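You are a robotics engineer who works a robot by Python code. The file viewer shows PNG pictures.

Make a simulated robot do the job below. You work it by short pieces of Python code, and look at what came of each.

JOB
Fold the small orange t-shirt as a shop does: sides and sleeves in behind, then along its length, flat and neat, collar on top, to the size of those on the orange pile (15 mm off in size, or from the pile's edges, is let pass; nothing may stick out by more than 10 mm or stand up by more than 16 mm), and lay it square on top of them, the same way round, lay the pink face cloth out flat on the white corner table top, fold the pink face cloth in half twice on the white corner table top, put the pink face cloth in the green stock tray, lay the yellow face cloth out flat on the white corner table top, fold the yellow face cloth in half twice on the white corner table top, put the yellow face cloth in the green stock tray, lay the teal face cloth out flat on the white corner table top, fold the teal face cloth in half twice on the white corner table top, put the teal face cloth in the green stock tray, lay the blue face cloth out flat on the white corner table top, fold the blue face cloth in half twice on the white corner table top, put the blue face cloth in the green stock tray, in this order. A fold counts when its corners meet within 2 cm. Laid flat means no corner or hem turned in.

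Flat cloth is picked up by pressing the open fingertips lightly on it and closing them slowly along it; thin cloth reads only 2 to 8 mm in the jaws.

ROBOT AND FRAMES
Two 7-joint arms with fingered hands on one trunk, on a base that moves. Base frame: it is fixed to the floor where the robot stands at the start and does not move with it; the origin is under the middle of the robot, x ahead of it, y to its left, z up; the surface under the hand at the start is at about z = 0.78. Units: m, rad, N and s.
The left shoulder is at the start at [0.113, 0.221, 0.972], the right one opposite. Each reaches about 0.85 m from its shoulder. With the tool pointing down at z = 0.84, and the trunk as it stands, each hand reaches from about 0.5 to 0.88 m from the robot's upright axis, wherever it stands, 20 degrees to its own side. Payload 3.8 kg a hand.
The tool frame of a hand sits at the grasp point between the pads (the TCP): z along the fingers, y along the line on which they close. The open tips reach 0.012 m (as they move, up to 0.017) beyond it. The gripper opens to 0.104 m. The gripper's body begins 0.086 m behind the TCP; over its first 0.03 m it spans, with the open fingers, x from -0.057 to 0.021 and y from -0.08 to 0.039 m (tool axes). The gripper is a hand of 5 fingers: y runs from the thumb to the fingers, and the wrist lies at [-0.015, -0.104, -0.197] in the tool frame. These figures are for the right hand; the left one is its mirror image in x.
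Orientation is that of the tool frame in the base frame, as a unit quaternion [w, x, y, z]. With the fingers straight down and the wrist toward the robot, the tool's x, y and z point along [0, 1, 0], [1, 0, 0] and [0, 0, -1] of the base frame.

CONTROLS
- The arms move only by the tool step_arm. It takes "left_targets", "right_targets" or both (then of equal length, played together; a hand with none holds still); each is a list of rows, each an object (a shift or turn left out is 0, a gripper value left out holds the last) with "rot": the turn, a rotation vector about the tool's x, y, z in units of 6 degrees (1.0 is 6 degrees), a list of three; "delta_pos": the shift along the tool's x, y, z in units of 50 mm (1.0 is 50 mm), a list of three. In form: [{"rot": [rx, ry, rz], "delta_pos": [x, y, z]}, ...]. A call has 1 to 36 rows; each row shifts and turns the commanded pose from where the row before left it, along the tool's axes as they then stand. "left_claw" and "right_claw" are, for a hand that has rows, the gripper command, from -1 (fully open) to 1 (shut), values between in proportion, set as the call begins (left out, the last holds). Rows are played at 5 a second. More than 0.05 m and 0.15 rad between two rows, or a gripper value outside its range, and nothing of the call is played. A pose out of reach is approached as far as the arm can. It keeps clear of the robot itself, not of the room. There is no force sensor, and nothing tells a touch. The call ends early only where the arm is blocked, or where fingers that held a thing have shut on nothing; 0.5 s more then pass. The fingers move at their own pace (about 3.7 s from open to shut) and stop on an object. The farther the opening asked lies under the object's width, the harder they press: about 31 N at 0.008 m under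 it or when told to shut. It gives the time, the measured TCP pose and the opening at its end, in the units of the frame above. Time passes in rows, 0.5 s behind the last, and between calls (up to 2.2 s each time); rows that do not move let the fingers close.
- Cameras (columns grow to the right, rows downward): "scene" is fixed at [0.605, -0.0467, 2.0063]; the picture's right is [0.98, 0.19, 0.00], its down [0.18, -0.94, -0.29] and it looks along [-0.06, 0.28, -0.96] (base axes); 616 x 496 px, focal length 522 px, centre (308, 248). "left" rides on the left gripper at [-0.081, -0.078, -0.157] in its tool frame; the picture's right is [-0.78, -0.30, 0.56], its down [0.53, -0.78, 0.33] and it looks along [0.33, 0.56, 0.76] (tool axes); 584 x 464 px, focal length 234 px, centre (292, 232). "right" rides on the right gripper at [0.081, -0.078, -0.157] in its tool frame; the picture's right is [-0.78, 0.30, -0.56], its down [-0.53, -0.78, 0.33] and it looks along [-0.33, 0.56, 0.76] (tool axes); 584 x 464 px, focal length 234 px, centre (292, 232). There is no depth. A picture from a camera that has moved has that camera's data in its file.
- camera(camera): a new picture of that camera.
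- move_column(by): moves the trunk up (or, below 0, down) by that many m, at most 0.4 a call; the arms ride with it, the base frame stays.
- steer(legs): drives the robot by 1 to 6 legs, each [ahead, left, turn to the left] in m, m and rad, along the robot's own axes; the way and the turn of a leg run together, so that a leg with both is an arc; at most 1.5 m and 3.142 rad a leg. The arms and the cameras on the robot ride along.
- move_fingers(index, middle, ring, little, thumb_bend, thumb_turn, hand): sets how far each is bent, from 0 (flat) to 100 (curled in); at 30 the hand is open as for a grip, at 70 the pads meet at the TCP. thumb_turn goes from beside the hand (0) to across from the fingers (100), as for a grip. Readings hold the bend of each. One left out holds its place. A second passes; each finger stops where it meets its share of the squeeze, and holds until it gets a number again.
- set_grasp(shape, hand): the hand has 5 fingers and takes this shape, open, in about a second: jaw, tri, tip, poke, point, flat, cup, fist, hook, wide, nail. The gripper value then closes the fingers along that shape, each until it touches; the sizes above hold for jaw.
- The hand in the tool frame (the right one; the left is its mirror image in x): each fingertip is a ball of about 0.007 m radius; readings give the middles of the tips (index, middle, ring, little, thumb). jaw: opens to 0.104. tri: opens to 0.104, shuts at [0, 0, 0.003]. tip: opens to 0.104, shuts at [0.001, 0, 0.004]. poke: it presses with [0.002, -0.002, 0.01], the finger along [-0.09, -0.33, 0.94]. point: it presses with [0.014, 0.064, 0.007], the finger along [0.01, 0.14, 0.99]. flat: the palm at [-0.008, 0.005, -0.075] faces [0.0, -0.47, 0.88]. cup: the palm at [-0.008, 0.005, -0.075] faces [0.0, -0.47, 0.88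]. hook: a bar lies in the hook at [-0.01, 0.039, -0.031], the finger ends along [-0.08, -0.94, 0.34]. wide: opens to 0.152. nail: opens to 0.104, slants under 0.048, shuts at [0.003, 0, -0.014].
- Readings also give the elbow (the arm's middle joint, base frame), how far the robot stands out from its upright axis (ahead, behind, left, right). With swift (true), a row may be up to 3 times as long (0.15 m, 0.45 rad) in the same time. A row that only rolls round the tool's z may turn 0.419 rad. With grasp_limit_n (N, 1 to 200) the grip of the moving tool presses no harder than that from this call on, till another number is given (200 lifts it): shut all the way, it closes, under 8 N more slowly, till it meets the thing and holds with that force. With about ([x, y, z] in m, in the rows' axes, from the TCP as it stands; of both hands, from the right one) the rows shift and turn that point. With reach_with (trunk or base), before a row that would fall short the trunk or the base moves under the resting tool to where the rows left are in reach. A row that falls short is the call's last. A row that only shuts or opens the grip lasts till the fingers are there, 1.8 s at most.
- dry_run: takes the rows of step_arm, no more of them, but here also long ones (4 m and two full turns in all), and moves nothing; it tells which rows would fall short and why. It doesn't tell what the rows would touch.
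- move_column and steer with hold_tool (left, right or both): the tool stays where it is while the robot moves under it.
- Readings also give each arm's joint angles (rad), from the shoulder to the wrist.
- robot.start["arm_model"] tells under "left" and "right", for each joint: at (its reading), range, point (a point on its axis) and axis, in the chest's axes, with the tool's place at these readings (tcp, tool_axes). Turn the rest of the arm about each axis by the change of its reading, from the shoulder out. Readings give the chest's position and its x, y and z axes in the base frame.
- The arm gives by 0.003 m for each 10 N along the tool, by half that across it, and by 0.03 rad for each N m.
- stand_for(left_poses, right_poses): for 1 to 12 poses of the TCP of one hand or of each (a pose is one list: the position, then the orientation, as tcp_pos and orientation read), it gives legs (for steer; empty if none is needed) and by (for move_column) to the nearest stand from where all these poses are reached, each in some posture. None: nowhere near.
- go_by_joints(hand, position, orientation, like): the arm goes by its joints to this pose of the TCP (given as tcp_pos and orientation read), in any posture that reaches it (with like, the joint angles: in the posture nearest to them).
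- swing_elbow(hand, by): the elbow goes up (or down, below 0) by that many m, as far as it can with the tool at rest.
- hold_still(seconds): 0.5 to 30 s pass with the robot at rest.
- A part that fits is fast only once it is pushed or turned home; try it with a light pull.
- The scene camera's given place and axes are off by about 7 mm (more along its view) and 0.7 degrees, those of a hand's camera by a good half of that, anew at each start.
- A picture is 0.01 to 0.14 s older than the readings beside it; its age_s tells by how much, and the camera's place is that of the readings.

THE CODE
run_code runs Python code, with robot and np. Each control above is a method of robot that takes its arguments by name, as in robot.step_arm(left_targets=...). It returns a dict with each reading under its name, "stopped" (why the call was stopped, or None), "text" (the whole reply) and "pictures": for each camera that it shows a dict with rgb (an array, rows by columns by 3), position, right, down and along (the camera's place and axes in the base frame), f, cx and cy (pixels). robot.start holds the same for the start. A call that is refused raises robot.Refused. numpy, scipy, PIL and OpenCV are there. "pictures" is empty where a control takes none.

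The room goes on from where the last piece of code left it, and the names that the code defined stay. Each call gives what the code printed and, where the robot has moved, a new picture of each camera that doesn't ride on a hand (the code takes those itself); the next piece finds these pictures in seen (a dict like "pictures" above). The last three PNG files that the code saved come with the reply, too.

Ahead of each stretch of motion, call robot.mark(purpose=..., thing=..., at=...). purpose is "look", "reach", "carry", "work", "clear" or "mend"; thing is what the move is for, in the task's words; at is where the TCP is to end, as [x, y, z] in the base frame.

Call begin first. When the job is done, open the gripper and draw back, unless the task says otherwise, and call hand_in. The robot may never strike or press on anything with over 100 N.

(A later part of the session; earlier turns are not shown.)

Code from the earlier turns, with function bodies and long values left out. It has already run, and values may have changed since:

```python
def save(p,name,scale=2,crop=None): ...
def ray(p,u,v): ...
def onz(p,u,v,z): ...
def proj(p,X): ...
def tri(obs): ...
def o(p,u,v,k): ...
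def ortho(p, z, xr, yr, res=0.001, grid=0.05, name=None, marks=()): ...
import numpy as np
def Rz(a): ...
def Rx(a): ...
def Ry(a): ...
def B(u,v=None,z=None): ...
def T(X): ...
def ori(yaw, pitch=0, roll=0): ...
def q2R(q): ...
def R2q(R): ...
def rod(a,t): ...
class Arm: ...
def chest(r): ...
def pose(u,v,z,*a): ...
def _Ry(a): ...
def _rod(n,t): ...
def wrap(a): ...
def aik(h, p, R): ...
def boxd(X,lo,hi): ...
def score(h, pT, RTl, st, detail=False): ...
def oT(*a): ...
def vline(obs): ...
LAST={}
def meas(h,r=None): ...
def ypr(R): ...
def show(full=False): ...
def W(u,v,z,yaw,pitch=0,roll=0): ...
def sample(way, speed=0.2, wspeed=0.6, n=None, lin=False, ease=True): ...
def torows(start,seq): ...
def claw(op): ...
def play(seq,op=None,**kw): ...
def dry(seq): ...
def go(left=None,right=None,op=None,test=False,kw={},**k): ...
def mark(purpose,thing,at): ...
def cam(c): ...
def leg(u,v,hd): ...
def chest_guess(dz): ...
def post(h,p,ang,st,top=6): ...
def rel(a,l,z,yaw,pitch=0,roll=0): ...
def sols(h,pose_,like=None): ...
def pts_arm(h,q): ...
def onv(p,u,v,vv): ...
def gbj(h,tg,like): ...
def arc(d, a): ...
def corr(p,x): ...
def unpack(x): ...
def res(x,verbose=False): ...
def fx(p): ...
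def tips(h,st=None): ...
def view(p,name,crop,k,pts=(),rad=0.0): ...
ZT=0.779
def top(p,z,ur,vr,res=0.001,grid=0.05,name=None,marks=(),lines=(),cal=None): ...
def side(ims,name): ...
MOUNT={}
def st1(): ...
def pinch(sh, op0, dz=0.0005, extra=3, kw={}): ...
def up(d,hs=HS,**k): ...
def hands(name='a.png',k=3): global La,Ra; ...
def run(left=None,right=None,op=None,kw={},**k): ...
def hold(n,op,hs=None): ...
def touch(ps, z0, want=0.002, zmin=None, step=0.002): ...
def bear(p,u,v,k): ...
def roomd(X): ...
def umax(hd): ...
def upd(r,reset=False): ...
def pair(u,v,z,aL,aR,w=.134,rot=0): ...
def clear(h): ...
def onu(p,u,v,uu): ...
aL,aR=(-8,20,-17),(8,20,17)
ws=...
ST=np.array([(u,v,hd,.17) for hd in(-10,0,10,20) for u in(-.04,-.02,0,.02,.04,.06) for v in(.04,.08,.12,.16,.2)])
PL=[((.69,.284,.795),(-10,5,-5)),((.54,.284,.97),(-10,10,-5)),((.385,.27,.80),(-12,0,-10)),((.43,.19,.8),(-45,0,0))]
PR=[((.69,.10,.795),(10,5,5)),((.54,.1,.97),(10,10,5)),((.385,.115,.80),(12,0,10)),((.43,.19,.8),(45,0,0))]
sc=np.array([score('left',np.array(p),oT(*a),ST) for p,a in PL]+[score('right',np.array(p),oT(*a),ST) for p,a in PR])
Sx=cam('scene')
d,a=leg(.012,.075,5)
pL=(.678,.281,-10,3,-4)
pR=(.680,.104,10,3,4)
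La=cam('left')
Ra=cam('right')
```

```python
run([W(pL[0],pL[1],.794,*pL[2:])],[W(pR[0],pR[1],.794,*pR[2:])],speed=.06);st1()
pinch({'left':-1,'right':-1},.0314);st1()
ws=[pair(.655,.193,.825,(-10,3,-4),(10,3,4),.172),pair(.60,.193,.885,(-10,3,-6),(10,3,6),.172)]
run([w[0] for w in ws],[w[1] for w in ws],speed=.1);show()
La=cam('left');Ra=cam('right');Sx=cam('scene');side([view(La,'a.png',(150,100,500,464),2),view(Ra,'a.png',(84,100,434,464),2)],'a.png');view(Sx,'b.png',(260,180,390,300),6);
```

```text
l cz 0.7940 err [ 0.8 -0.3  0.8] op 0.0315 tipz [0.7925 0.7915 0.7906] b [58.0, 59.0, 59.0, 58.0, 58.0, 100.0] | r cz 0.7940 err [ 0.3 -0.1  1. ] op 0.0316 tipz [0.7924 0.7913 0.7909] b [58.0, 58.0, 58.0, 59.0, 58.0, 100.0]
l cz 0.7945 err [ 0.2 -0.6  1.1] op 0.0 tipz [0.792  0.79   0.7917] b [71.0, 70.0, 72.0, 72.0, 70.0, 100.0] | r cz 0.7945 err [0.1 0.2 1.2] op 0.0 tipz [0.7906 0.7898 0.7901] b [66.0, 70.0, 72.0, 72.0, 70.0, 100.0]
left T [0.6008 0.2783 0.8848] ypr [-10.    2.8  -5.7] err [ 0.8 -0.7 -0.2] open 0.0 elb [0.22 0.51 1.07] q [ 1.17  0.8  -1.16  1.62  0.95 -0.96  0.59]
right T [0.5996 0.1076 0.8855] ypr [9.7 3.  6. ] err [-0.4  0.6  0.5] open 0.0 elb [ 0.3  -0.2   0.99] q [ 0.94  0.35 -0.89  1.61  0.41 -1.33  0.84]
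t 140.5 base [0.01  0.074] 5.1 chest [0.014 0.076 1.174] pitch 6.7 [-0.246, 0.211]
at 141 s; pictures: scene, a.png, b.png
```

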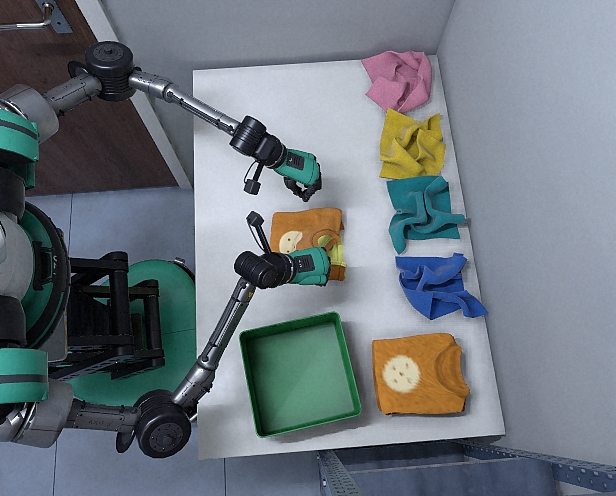

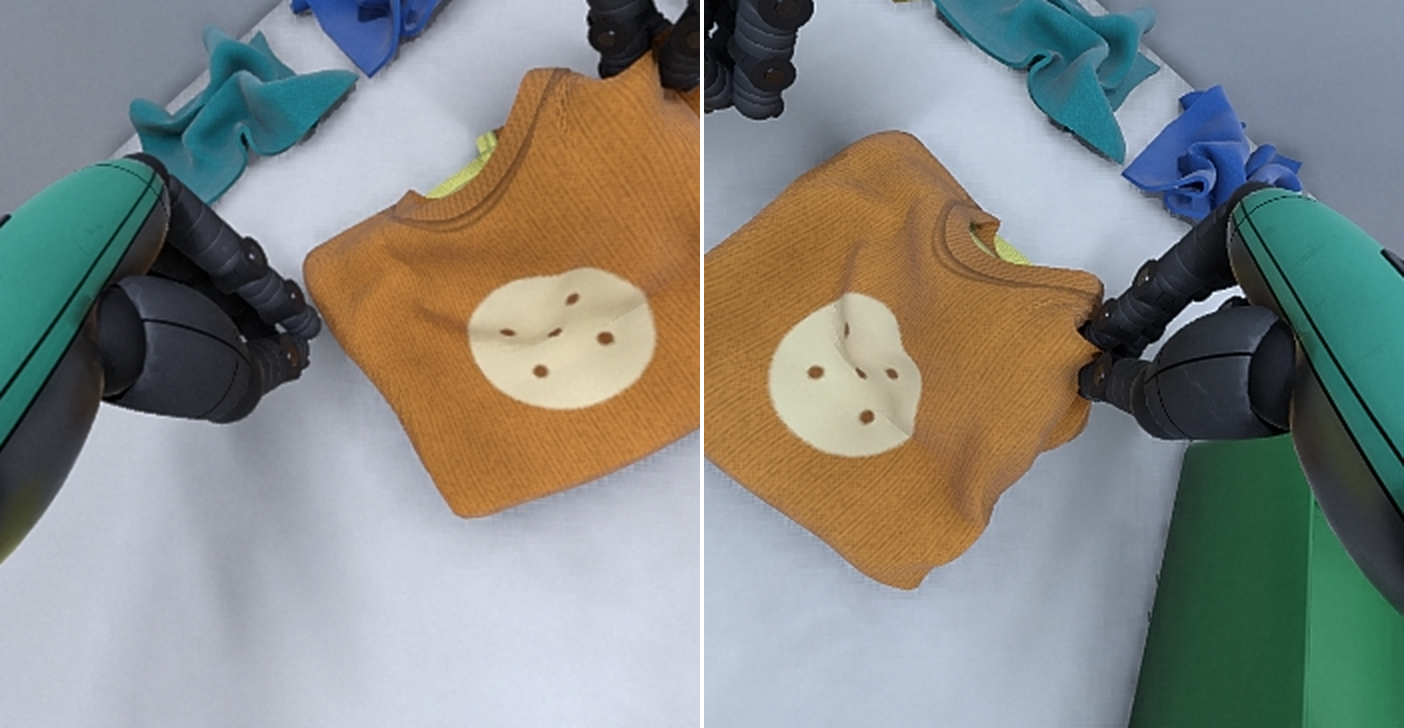

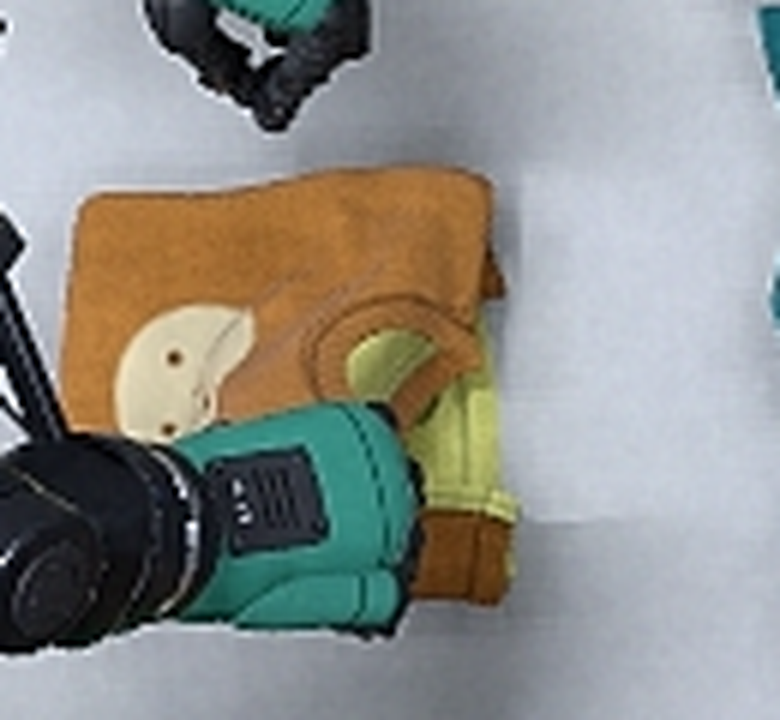

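```python
print(LAST['left_bend'],LAST['right_bend'])
side([top(p,ZT+.012,(.46,.76),(.05,.33),.0006,.02) for p in(Sx,La,Ra)],'b.png')
print(T(tri([(fx(La),150+305/2,100+258/2),(fx(Ra),84+(900-704)/2,100+131/2),(fx(Sx),260+487/6,180+180/6)])[0]).round(3))
```

```text
[69.0, 71.0, 71.0, 71.0, 71.0, 100.0] [66.0, 69.0, 72.0, 72.0, 70.0, 100.0]
[0.69  0.263 0.807]
at 141 s; pictures: b.png
```

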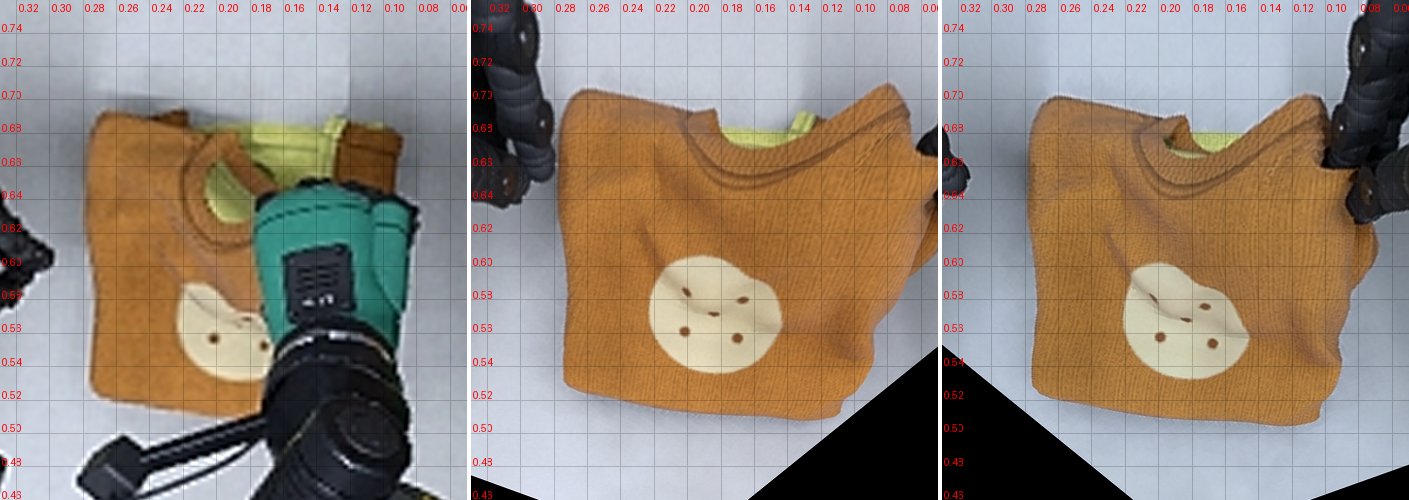

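```python
mark('mend','small orange t-shirt',W(.672,.266,.805,-75))
run([W(.64,.285,.875,-45,0,0),W(.672,.268,.84,-75),W(.672,.267,.804,-75)],speed=.1,wspeed=.65,op={'left':.045})
La=cam('left');v1=view(La,'a.png',(190,130,450,400),2.5)
pinch({'left':0},.045);La=cam('left');side([v1,view(La,'a.png',(190,130,450,400),2.5)],'a.png');st1()
```

```text
Traceback (most recent call last):
  File "code70", line 3, in <module>
    run([W(.64,.285,.875,-45,0,0),W(.672,.268,.84,-75),W(.672,.267,.804,-75)],speed=.1,wspeed=.65,op={'left':.045})
    ~~~^^^^^^^^^^^^^^^^^^^^^^^^^^^^^^^^^^^^^^^^^^^^^^^^^^^^^^^^^^^^^^^^^^^^^^^^^^^^^^^^^^^^^^^^^^^^^^^^^^^^^^^^^^^^
  File "code29", line 6, in run
    if 'every row is in reach' not in t: raise Exception('DRY %d: '%N+t.split('fingertips')[0])
                                         ^^^^^^^^^^^^^^^^^^^^^^^^^^^^^^^^^^^^^^^^^^^^^^^^^^^^^^
Exception: DRY 13: left hand would fall short: row 10, 11, 12 (row 10: the arm is stretched; short by 0.01 m and 0.105 rad; the last pose is in reach with the trunk moved by -0.15 m; with reach_with the robot looks for a place from which the rows are in reach)
left
at 141 s; pictures: scene
```

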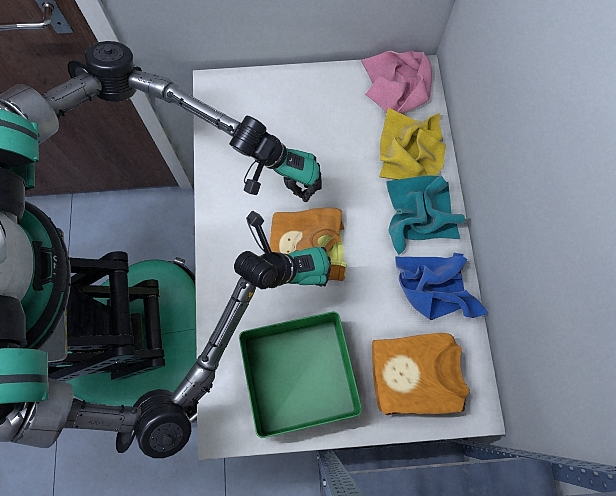

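```python
aL=(-65,0,16)
run([W(.64,.285,.875,-40,0,8),W(.672,.268,.84,*aL),W(.672,.267,.802,*aL)],speed=.1,wspeed=.65,op={'left':.045})
La=cam('left');v1=view(La,'a.png',(190,130,450,400),2.5)
pinch({'left':0},.045);La=cam('left');side([v1,view(La,'a.png',(190,130,450,400),2.5)],'a.png');st1();show()
```

```text
l cz 0.8025 err [ 0.6 -0.7  0.3] op 0.0 tipz [0.7968 0.8031 0.8002] b [68.0, 72.0, 72.0, 72.0, 70.0, 100.0] | r cz 0.8850 err [-0.4  0.6  0.5] op 0.0 tipz [0.8813 0.8795 0.8807] b [66.0, 69.0, 72.0, 72.0, 70.0, 100.0]
left T [0.6726 0.2663 0.8028] ypr [-65.   -0.3  15.9] err [ 0.6 -0.7  0.3] open 0.0 elb [0.28 0.42 1.05] q [ 1.2   0.43 -1.15  0.89  1.5  -0.85 -1.09]
right T [0.5996 0.1076 0.8855] ypr [9.7 3.  6. ] err [-0.4  0.6  0.5] open 0.0 elb [ 0.3  -0.2   0.99] q [ 0.94  0.35 -0.89  1.61  0.41 -1.33  0.84]
t 147.6 base [0.01  0.074] 5.1 chest [0.014 0.076 1.174] pitch 6.8 [-0.246, 0.211]
at 148 s; pictures: scene, a.png
```

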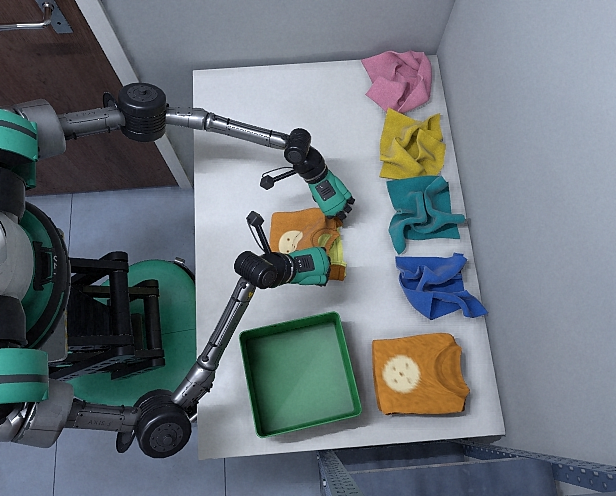

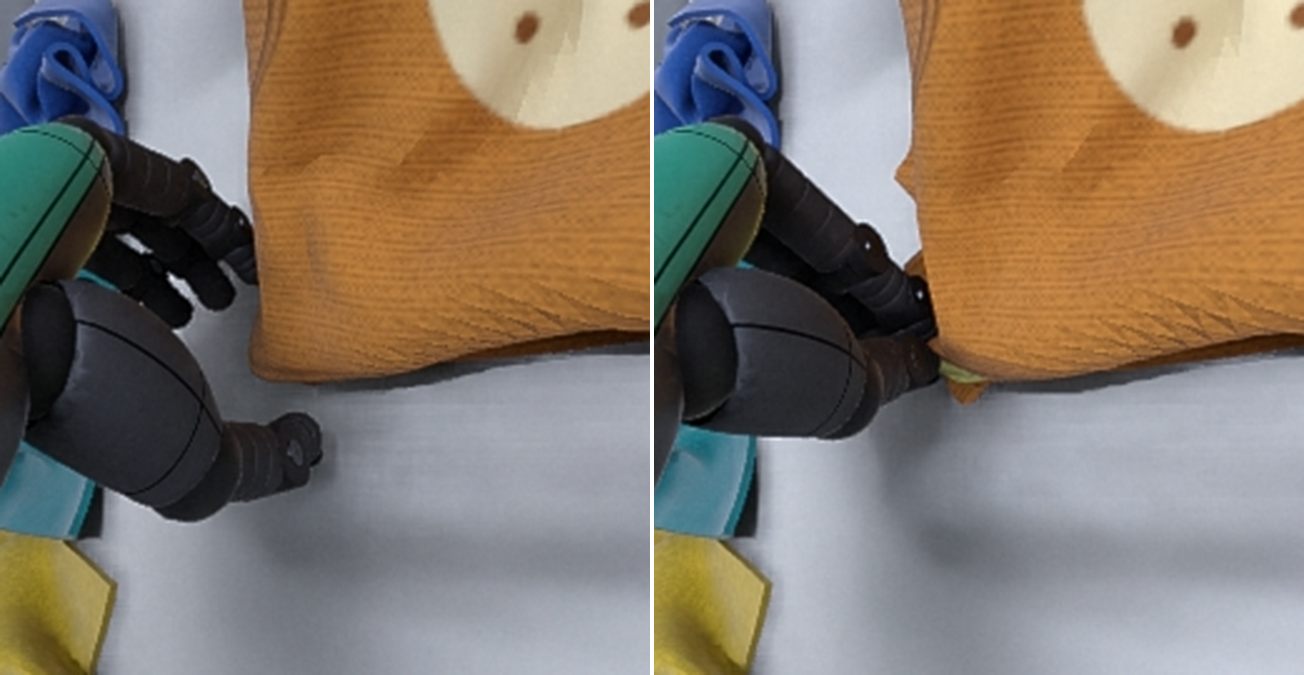

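```python
run([W(.668,.268,.845,-60,0,14)],speed=.07)
La=cam('left');Ra=cam('right');side([view(La,'a.png',(190,130,450,400),2.5),view(Ra,'a.png',(60,60,360,360),2.25)],'a.png');st1()
```

```text
l cz 0.8450 err [ 0.7 -0.3  0.5] op 0.0 tipz [0.8397 0.8454 0.8428] b [68.0, 72.0, 72.0, 72.0, 70.0, 100.0] | r cz 0.8850 err [-0.5  0.6  0.7] op 0.0 tipz [0.8815 0.8797 0.8809] b [66.0, 69.0, 72.0, 72.0, 70.0, 100.0]
at 149 s; pictures: scene, a.png
```

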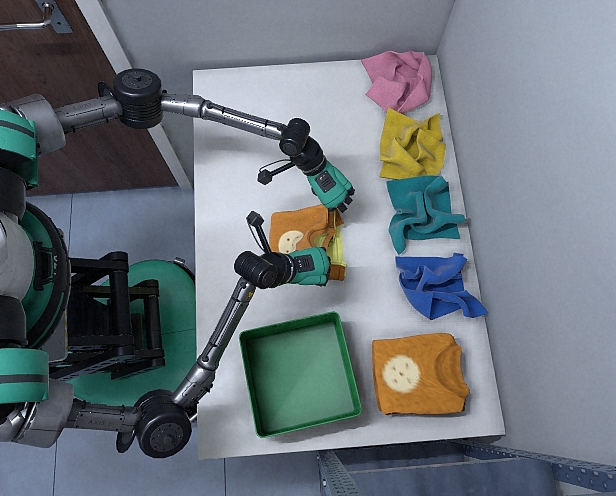

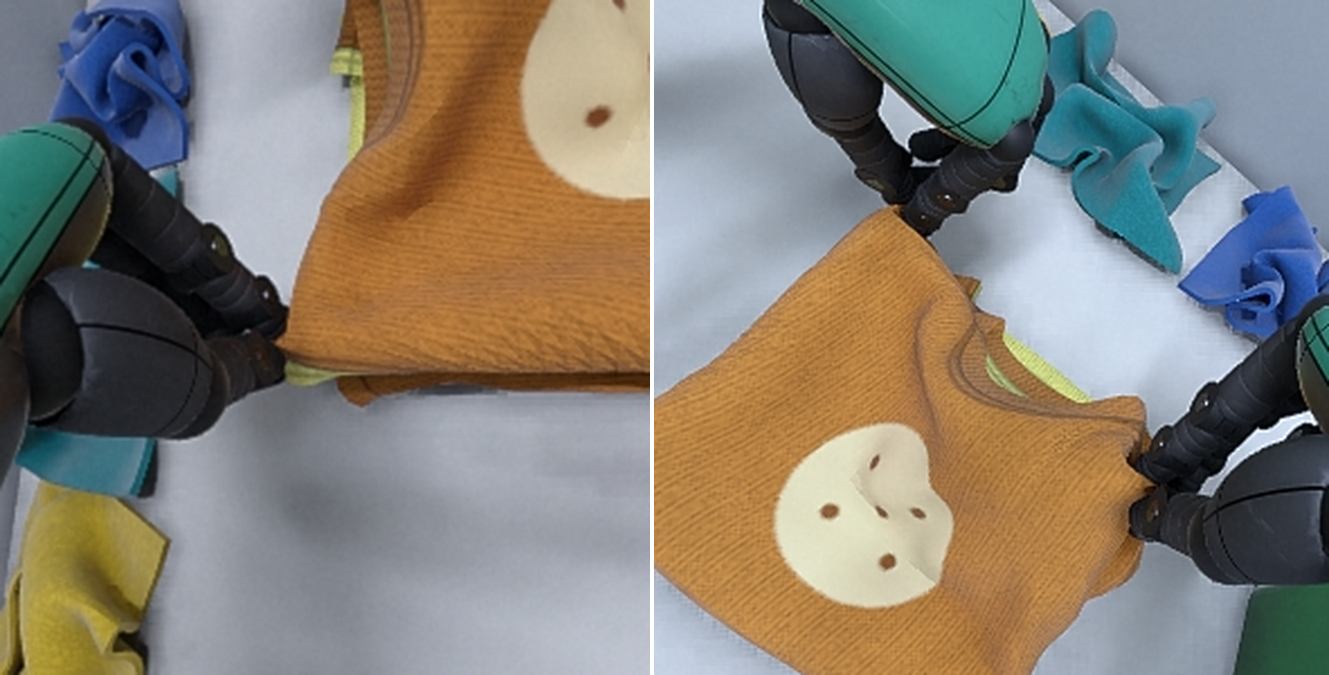

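```python
mark('mend','small orange t-shirt',W(.405,.298,.815,-25))
wl=[W(.712,.283,.855,-42,10,10),W(.65,.293,.925,-35,5,5),W(.565,.297,.955,-30,0,0),W(.48,.297,.905,-28,0,0),W(.408,.297,.817,-28,0,0)]
wr=[W(.682,.098,.862,10,8,6),W(.635,.097,.905,10,5,6),W(.565,.097,.928,12,3,6),W(.495,.097,.885,15,3,6),W(.432,.097,.812,18,3,6)]
run(wl,wr,speed=.11);show();clear('right')
La=cam('left');Ra=cam('right');Sx=cam('scene');side([view(La,'a.png',(150,50,500,414),2),view(Ra,'a.png',(84,50,434,414),2)],'a.png')
side([top(p,ZT+.008,(.34,.80),(.04,.35),.0007,.02) for p in(Sx,La,Ra)],'b.png')
```

```text
left T [0.4083 0.2972 0.8171] ypr [-28.3   0.1   0.3] err [0.3 0.2 0.1] open 0.0 elb [0.09 0.58 1.1 ] q [ 0.95  1.3  -1.31  2.21  0.82 -0.74  0.53]
right T [0.4318 0.0973 0.8129] ypr [17.8  3.1  5.8] err [-0.2  0.3  0.9] open 0.0 elb [ 0.22 -0.27  0.95] q [ 0.6   0.61 -1.03  2.13  0.22 -1.31  1.  ]
t 154.7 base [0.01  0.074] 5.1 chest [0.014 0.076 1.174] pitch 6.7 [-0.246, 0.211]
right clearance 0.104 at [0.33 0.03 1.  ] wrist [0.333 0.029 1.002]
at 155 s; pictures: scene, a.png, b.png
```

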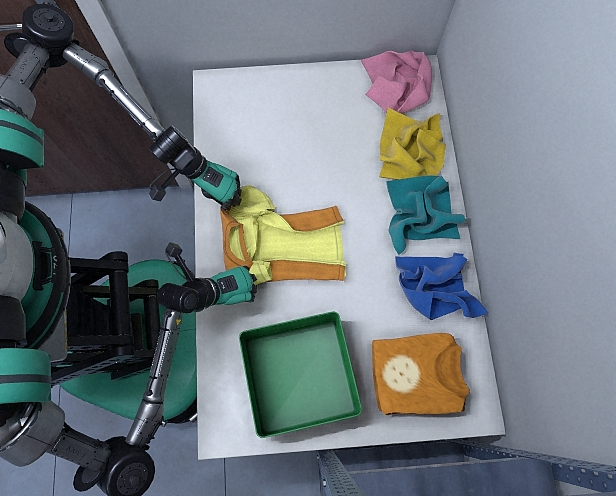

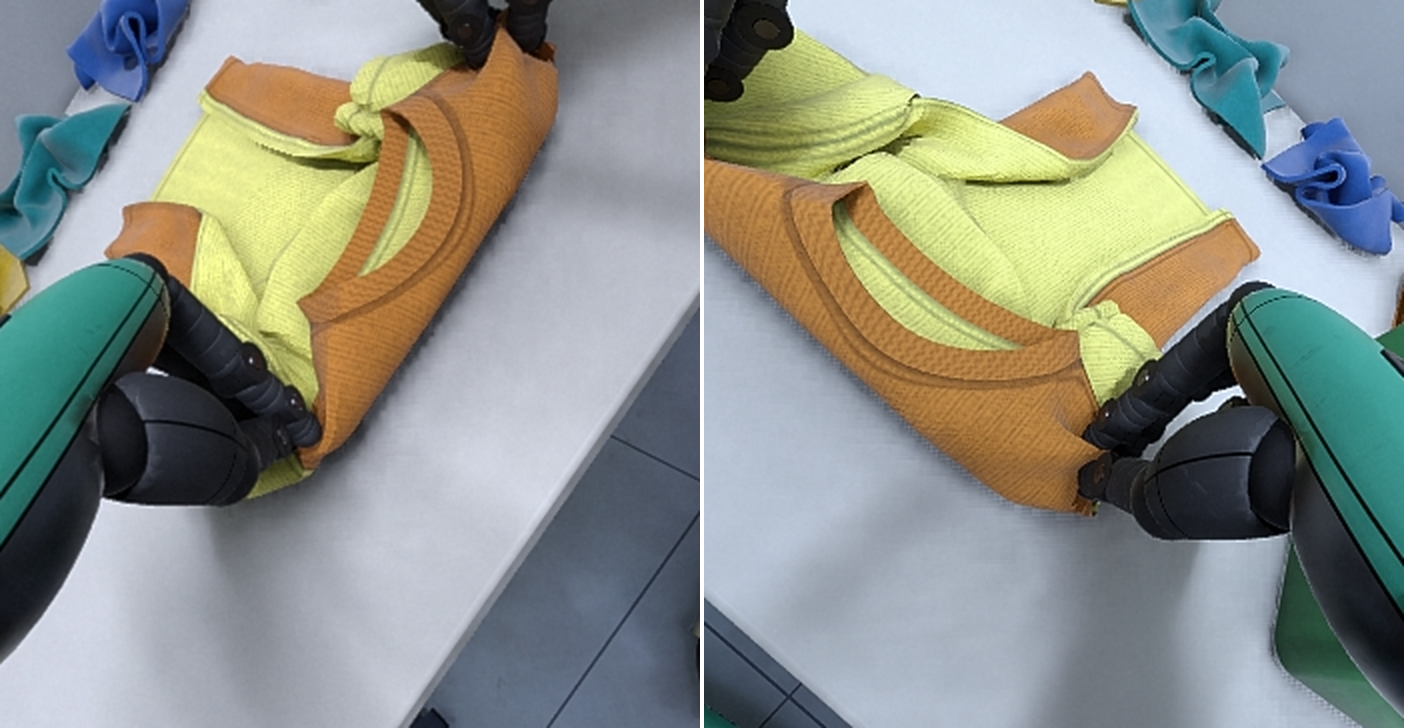

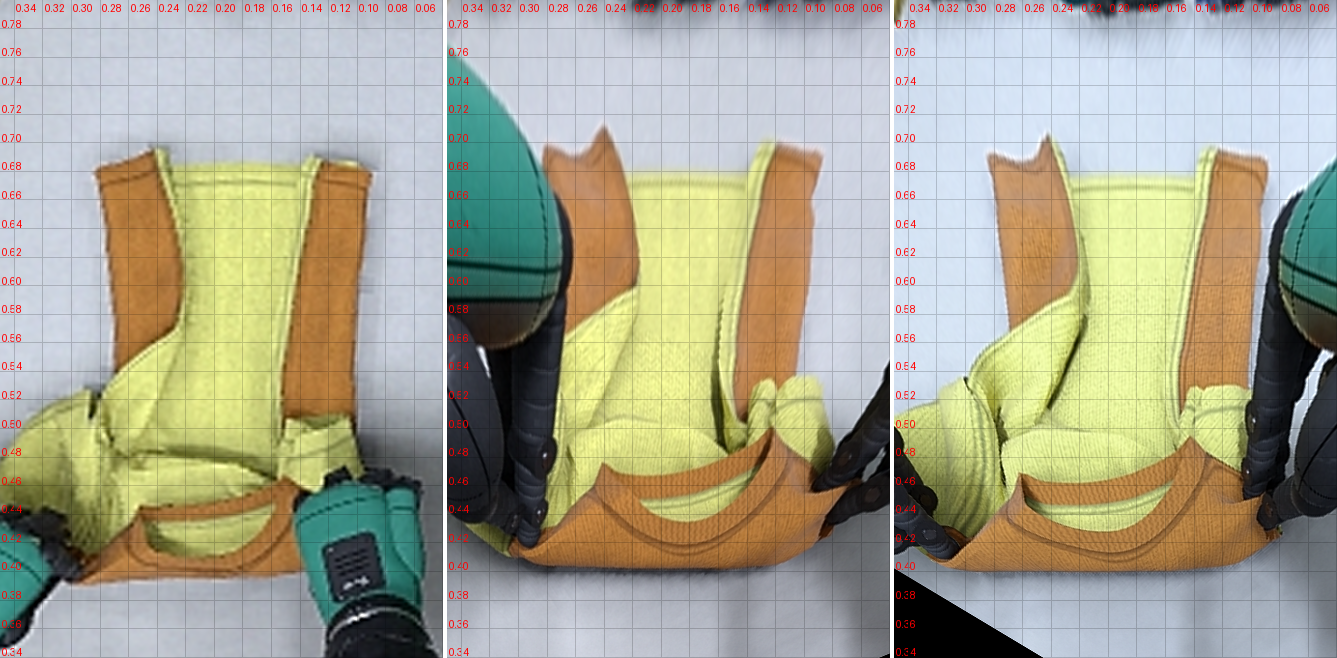

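```python
mark('mend','small orange t-shirt',W(.35,.305,.805,-25))
r=upd(robot.swing_elbow(hand='left',by=-0.14));show()
wl=[W(.375,.303,.835,-30,-6,0),W(.345,.308,.812,-32,-10,0)];wr=[W(.398,.097,.83,22,-3,5),W(.366,.097,.81,25,-8,4)]
run(wl,wr,speed=.08);show();clear('right')
La=cam('left');Ra=cam('right');Sx=cam('scene');side([view(La,'a.png',(150,50,500,414),2),view(Ra,'a.png',(84,50,434,414),2)],'a.png')
side([top(p,ZT+.008,(.28,.72),(.04,.39),.0007,.02) for p in(Sx,La,Ra)],'b.png')
```

```text
left T [0.4085 0.2967 0.8173] ypr [-28.3   0.1   0.3] err [ 0.5 -0.3  0.3] open 0.0 elb [0.03 0.51 0.96] q [ 0.06  0.82 -0.26  2.21  0.75 -1.15  0.05]
right T [0.4319 0.0972 0.8131] ypr [17.8  3.1  5.9] err [-0.1  0.2  1.1] open 0.0 elb [ 0.22 -0.27  0.95] q [ 0.6   0.61 -1.03  2.13  0.22 -1.31  1.  ]
t 156.7 base [0.01  0.074] 5.1 chest [0.014 0.076 1.174] pitch 6.7 [-0.246, 0.211]
left T [0.3455 0.308  0.8122] ypr [-31.9  -9.8   0.1] err [ 0.5 -0.   0.2] open 0.0 elb [0.02 0.53 0.99] q [-0.04  0.93 -0.22  2.32  0.82 -1.27  0.07]
right T [0.3652 0.0973 0.8107] ypr [24.9 -7.8  4. ] err [-0.8  0.3  0.7] open 0.0 elb [ 0.22 -0.27  0.95] q [ 0.61  0.6  -1.07  2.21  0.38 -1.48  0.9 ]
t 158.4 base [0.01  0.074] 5.1 chest [0.014 0.076 1.174] pitch 6.7 [-0.246, 0.211]
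right clearance 0.131 at [0.3  0.01 1.01] wrist [0.308 0.038 1.019]
at 159 s; pictures: scene, a.png, b.png
```

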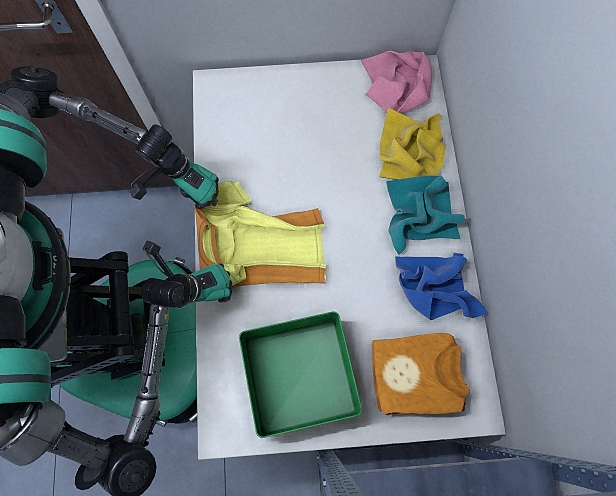

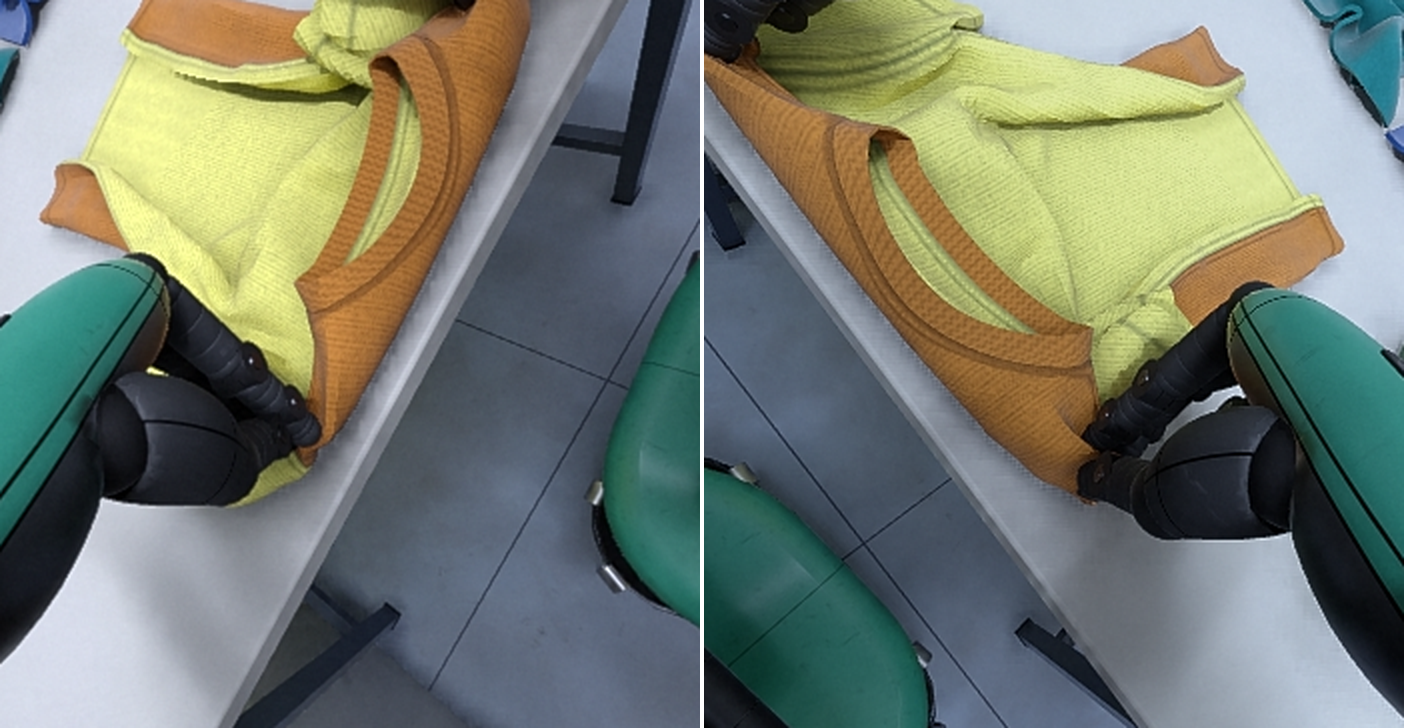

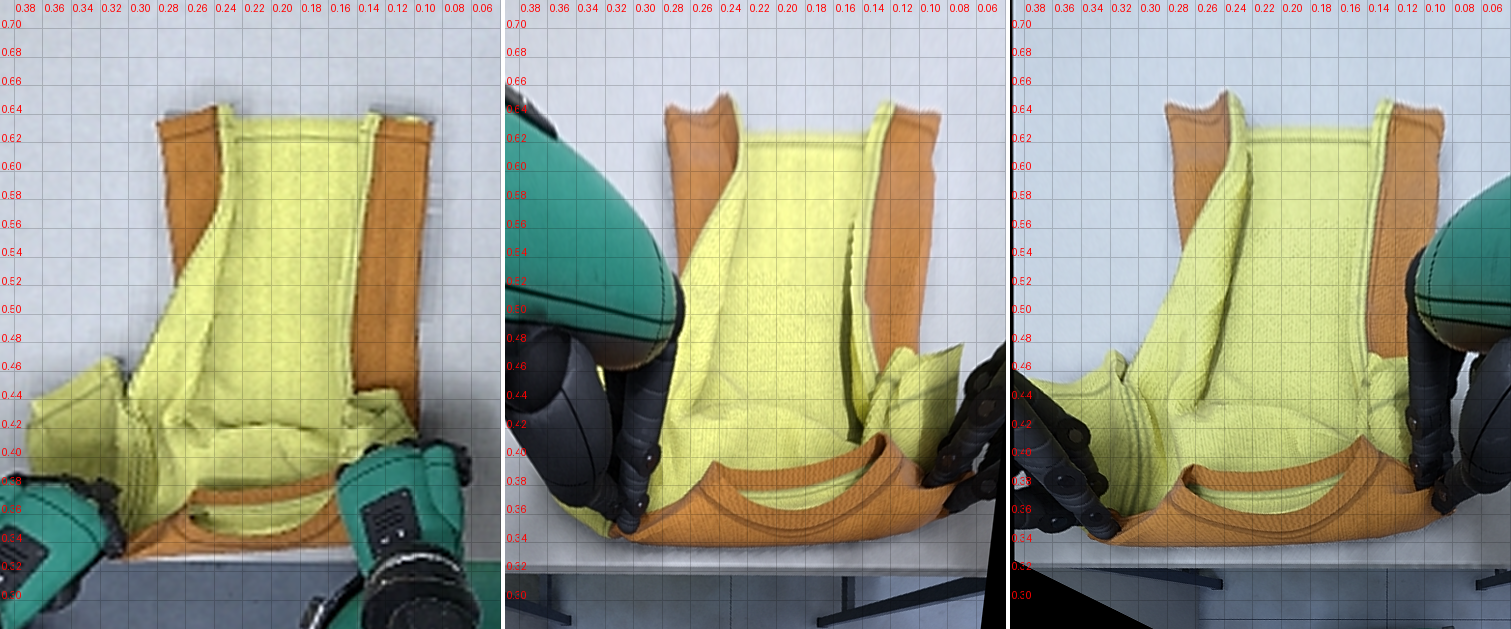

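```python
mark('mend','small orange t-shirt',W(.60,.255,.79,-15))
hold(4,{'left':.03,'right':.03})
wl=[W(.345,.31,.84,-32,-8,0),W(.40,.30,.885,-28,-2,-3),W(.56,.262,.87,-18,2,-8),W(.597,.256,.83,-15,3,-10)]
wr=[W(.366,.095,.84,25,-6,4),W(.41,.095,.885,22,0,5),W(.56,.108,.87,17,2,8),W(.597,.112,.83,15,3,10)]
run(wl,wr,speed=.17);show()
La=cam('left');Ra=cam('right');Sx=cam('scene');view(Sx,'a.png',(180,160,350,300),6)
side([top(p,ZT+.008,(.28,.72),(.04,.39),.0007,.02) for p in(Sx,La,Ra)],'b.png')
```

```text
left T [0.5977 0.2554 0.8312] ypr [-15.    2.9  -9.9] err [ 0.7 -0.6  1.2] open 0.029 elb [0.19 0.42 0.95] q [ 0.67  0.43 -0.48  1.52  0.71 -1.13  0.13]
right T [0.597  0.112  0.8306] ypr [14.9  3.   9.9] err [-0.   0.   0.6] open 0.0293 elb [ 0.28 -0.21  0.97] q [ 0.85  0.37 -0.89  1.55  0.46 -1.12  0.75]
t 163.2 base [0.01  0.074] 5.1 chest [0.014 0.076 1.174] pitch 6.7 [-0.246, 0.211]
at 163 s; pictures: scene, a.png, b.png
```

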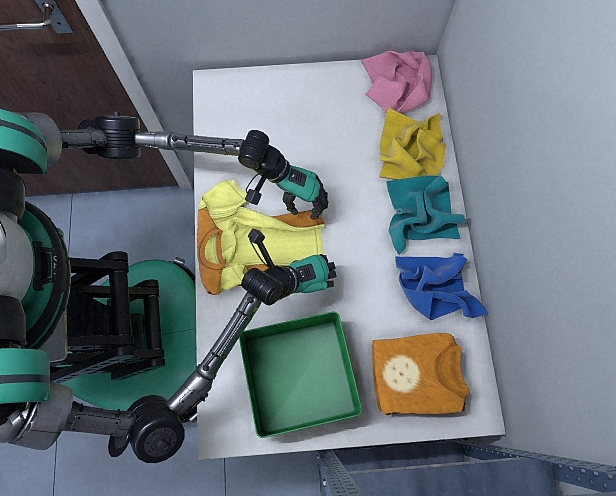

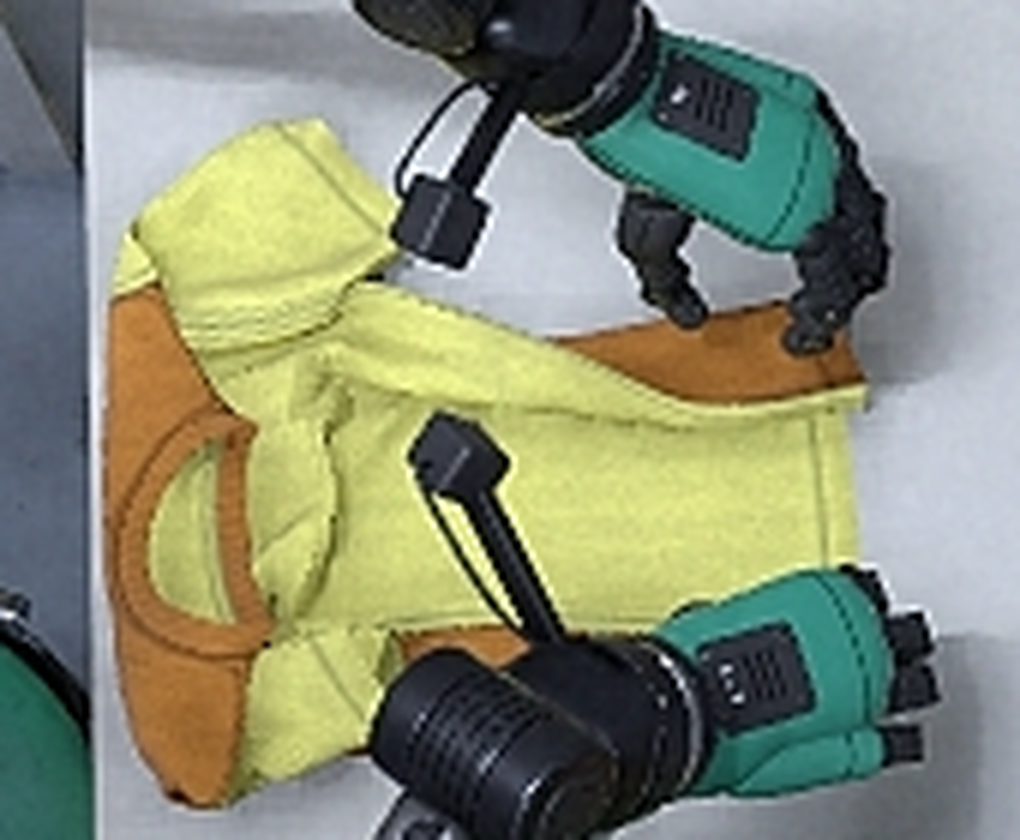

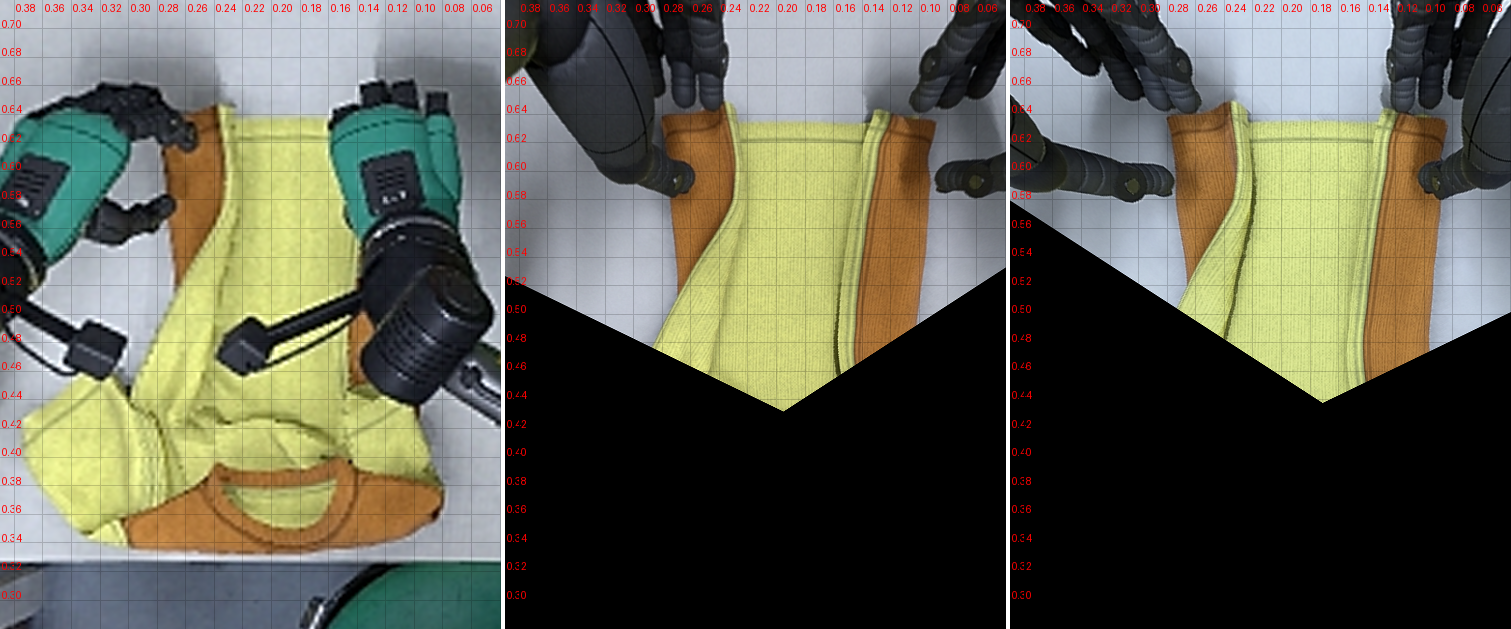

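```python
aL,aR=(-38,0,-3),(38,0,3)
run([W(.598,.262,.812,*aL),W(.598,.260,.7985,*aL)],[W(.598,.106,.812,*aR),W(.598,.108,.7985,*aR)],speed=.07,wspeed=.6);st1()
run([W(.598,.232,.7985,*aL)],[W(.598,.136,.7985,*aR)],speed=.035);st1()
La=cam('left');Ra=cam('right');Sx=cam('scene')
side([top(p,ZT+.008,(.44,.70),(.06,.32),.0005,.02) for p in(Sx,La,Ra)],'b.png')
```

```text
l cz 0.7985 err [ 0.7 -0.1  0.7] op 0.029 tipz [0.7958 0.7941 0.7969] b [58.0, 58.0, 59.0, 58.0, 59.0, 100.0] | r cz 0.7985 err [0.3 0.  1. ] op 0.0293 tipz [0.7962 0.795  0.797 ] b [58.0, 58.0, 59.0, 58.0, 59.0, 100.0]
l cz 0.7985 err [ 0.3 -0.4  0.2] op 0.029 tipz [0.7953 0.7936 0.7964] b [58.0, 58.0, 59.0, 58.0, 59.0, 100.0] | r cz 0.7985 err [-0.5 -0.1  0.6] op 0.0293 tipz [0.7959 0.7947 0.7965] b [58.0, 58.0, 59.0, 58.0, 59.0, 100.0]
at 166 s; pictures: scene, b.png
```

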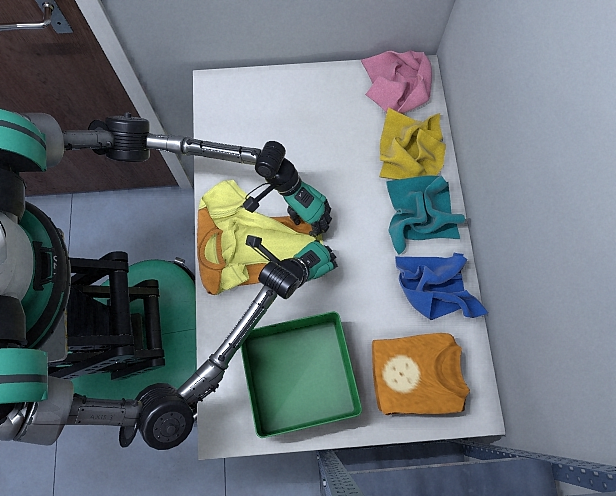

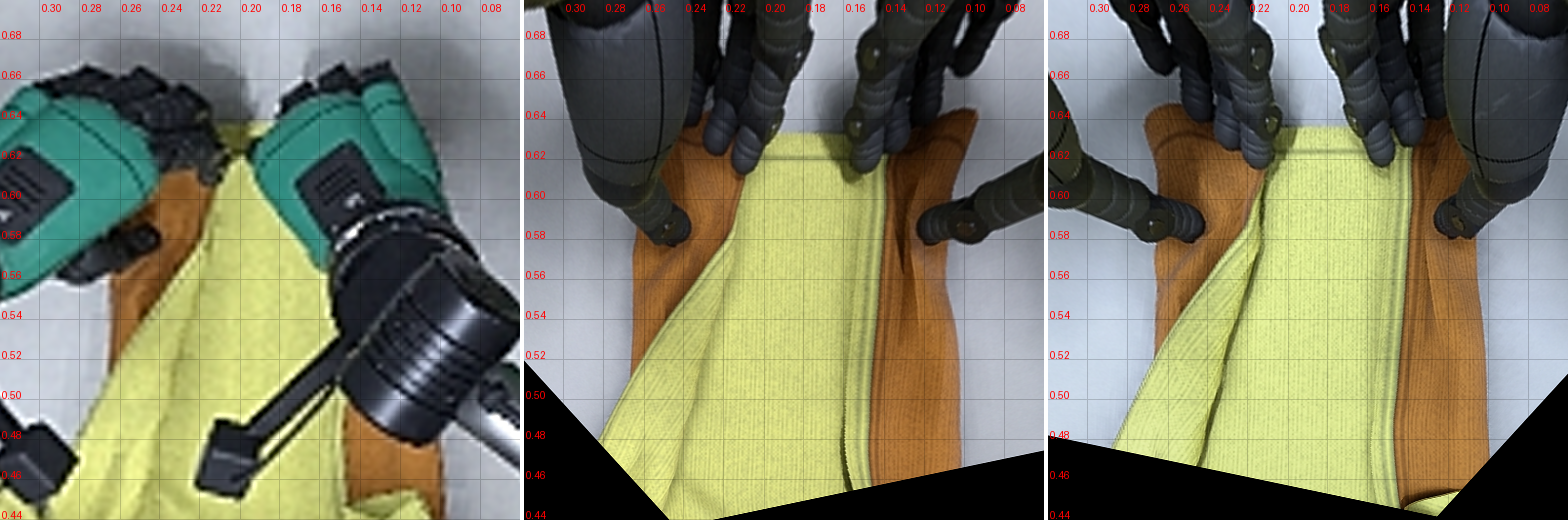

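```python
ST=np.array([(u,v,hd,.17) for hd in(0,5,10,15) for u in(-.09,-.06,-.03,0) for v in(0,.03,.06)])
PL=[((.606,.243,.795),(-15,3,-14)),((.38,.243,1.165),(-15,10,-14)),((.70,.243,.81),(-15,25,-14)),((.69,.25,.795),(-15,3,-10)),((.36,.25,.81),(-15,0,-10))]
PR=[((.606,.122,.795),(15,3,14)),((.38,.122,1.165),(15,10,14)),((.70,.122,.81),(15,25,14)),((.69,.12,.795),(15,3,10)),((.36,.12,.81),(15,0,10))]
sc=np.array([score('left',np.array(p),oT(*a),ST) for p,a in PL]+[score('right',np.array(p),oT(*a),ST) for p,a in PR])
for i in np.argsort(-sc[[0,1,2,4,5,6,7,9]].min(0))[:8]: print(ST[i].round(3),sc[:,i].round(2))
post('left',PL[1][0],PL[1][1],(-.06,.03,5,.17),8);post('right',PR[1][0],PR[1][1],(-.06,.03,5,.17),8)
```

```text
[-0.03  0.03  5.    0.17] [ 0.55  0.26  0.21 -0.04  0.29  0.24  0.38  0.05 -0.06  0.46]
[0.   0.03 0.   0.17] [0.74 0.12 0.54 0.33 0.15 0.24 0.37 0.05 0.   0.44]
[0.   0.   0.   0.17] [ 0.74  0.15  0.52  0.29  0.18  0.24  0.45  0.05 -0.09  0.52]
[0.   0.06 0.   0.17] [0.74 0.09 0.54 0.36 0.13 0.24 0.3  0.05 0.09 0.37]
[ 0.    0.   10.    0.17] [0.59 0.26 0.25 0.01 0.29 0.24 0.33 0.05 0.2  0.41]
[-0.03  0.06 10.    0.17] [ 0.43  0.3   0.1  -0.16  0.34  0.24  0.26  0.05  0.17  0.32]
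[0.   0.06 5.   0.17] [0.74 0.14 0.46 0.21 0.18 0.24 0.24 0.05 0.24 0.31]
[0.   0.03 5.   0.17] [0.74 0.17 0.43 0.19 0.2  0.24 0.31 0.05 0.15 0.38]
left (0.38, 0.243, 1.165) (-15, 10, -14) slack [0.278] n 45
    34 [ 0.98  0.54 -0.06  2.16  1.07 -1.93  0.51] elb [0.16 0.42 1.03] mg 0.07 cl 0.18
    40 [ 1.21  1.1  -0.48  2.16  1.45 -1.44  0.67] elb [0.08 0.52 1.13] mg 0.35 cl 0.07
    46 [ 2.85  1.25 -2.3   2.16  1.81 -0.92  0.64] elb [0.01 0.53 1.27] mg 0.11 cl 0.12
    99 [ 1.13  1.02 -0.37  2.16 -1.75  1.52 -2.48] elb [0.1  0.51 1.11] mg 0.35 cl 0.08
    106 [ 2.85  1.25 -2.3   2.16 -1.33  0.92 -2.5 ] elb [0.01 0.53 1.27] mg 0.11 cl 0.12
    169 [ 0.1   2.13  0.36  2.16  2.08 -0.67  0.5 ] elb [-0.02  0.5   1.33] mg 0.35 cl 0.15
    225 [-0.57  1.84  1.15  2.16 -1.4   1.   -2.48] elb [0.02 0.53 1.24] mg 0.35 cl 0.12
    232 [ 0.21  2.41  0.15  2.16 -0.61  0.48 -2.96] elb [-0.04  0.45  1.39] mg 0.04 cl 0.21
right (0.38, 0.122, 1.165) (15, 10, 14) slack [0.25] n 34
    5 [ 2.86  0.37 -2.18  2.05  1.7  -0.72  1.59] elb [ 0.14 -0.26  1.42] mg 0.11 cl 0.39
    9 [ 2.48  0.53 -1.82  2.05  1.45 -1.06  1.59] elb [ 0.21 -0.29  1.36] mg 0.46 cl 0.31
    14 [ 1.94  0.53 -1.3   2.05  1.18 -1.47  1.48] elb [ 0.27 -0.29  1.24] mg 0.46 cl 0.25
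    19 [ 1.49  0.31 -0.88  2.05  0.85 -1.82  1.25] elb [ 0.29 -0.23  1.13] mg 0.18 cl 0.21
    66 [ 2.77  0.42 -2.1   2.05 -1.51  0.8  -1.54] elb [ 0.16 -0.27  1.41] mg 0.19 cl 0.37
    71 [ 2.26  0.56 -1.61  2.05 -1.8   1.22 -1.58] elb [ 0.24 -0.3   1.31] mg 0.46 cl 0.28
    76 [ 1.74  0.46 -1.11  2.05 -2.09  1.62 -1.74] elb [ 0.29 -0.27  1.2 ] mg 0.39 cl 0.24
    81 [ 1.35  0.18 -0.75  2.05 -2.46  1.94 -2.02] elb [ 0.29 -0.19  1.09] mg 0.07 cl 0.18
at 166 s; pictures: none, as the robot has not moved
```

```python
pL=(.607,.243,-15,3,-13);pR=(.607,.122,15,3,13)
mark('mend','small orange t-shirt',W(.607,.243,.79,-15))
run([W(.598,.233,.812,-36,0,-4),W(pL[0],pL[1],.812,*pL[2:])],[W(.598,.135,.812,36,0,4),W(pR[0],pR[1],.812,*pR[2:])],speed=.07,wspeed=.6,op={'left':.035,'right':.035})
La=cam('left');Ra=cam('right')
a1=[top(La,ZT+.008,(.52,.68),(.06,.32),.0005,.02,marks=T(tips('left'))[[0,1,2,4]],cal=MOUNT['left']),top(Ra,ZT+.008,(.52,.68),(.06,.32),.0005,.02,marks=T(tips('right'))[[0,1,2,4]],cal=MOUNT['right'])];side(a1,'b.png')
```

```text
at 168 s; pictures: scene, b.png
```

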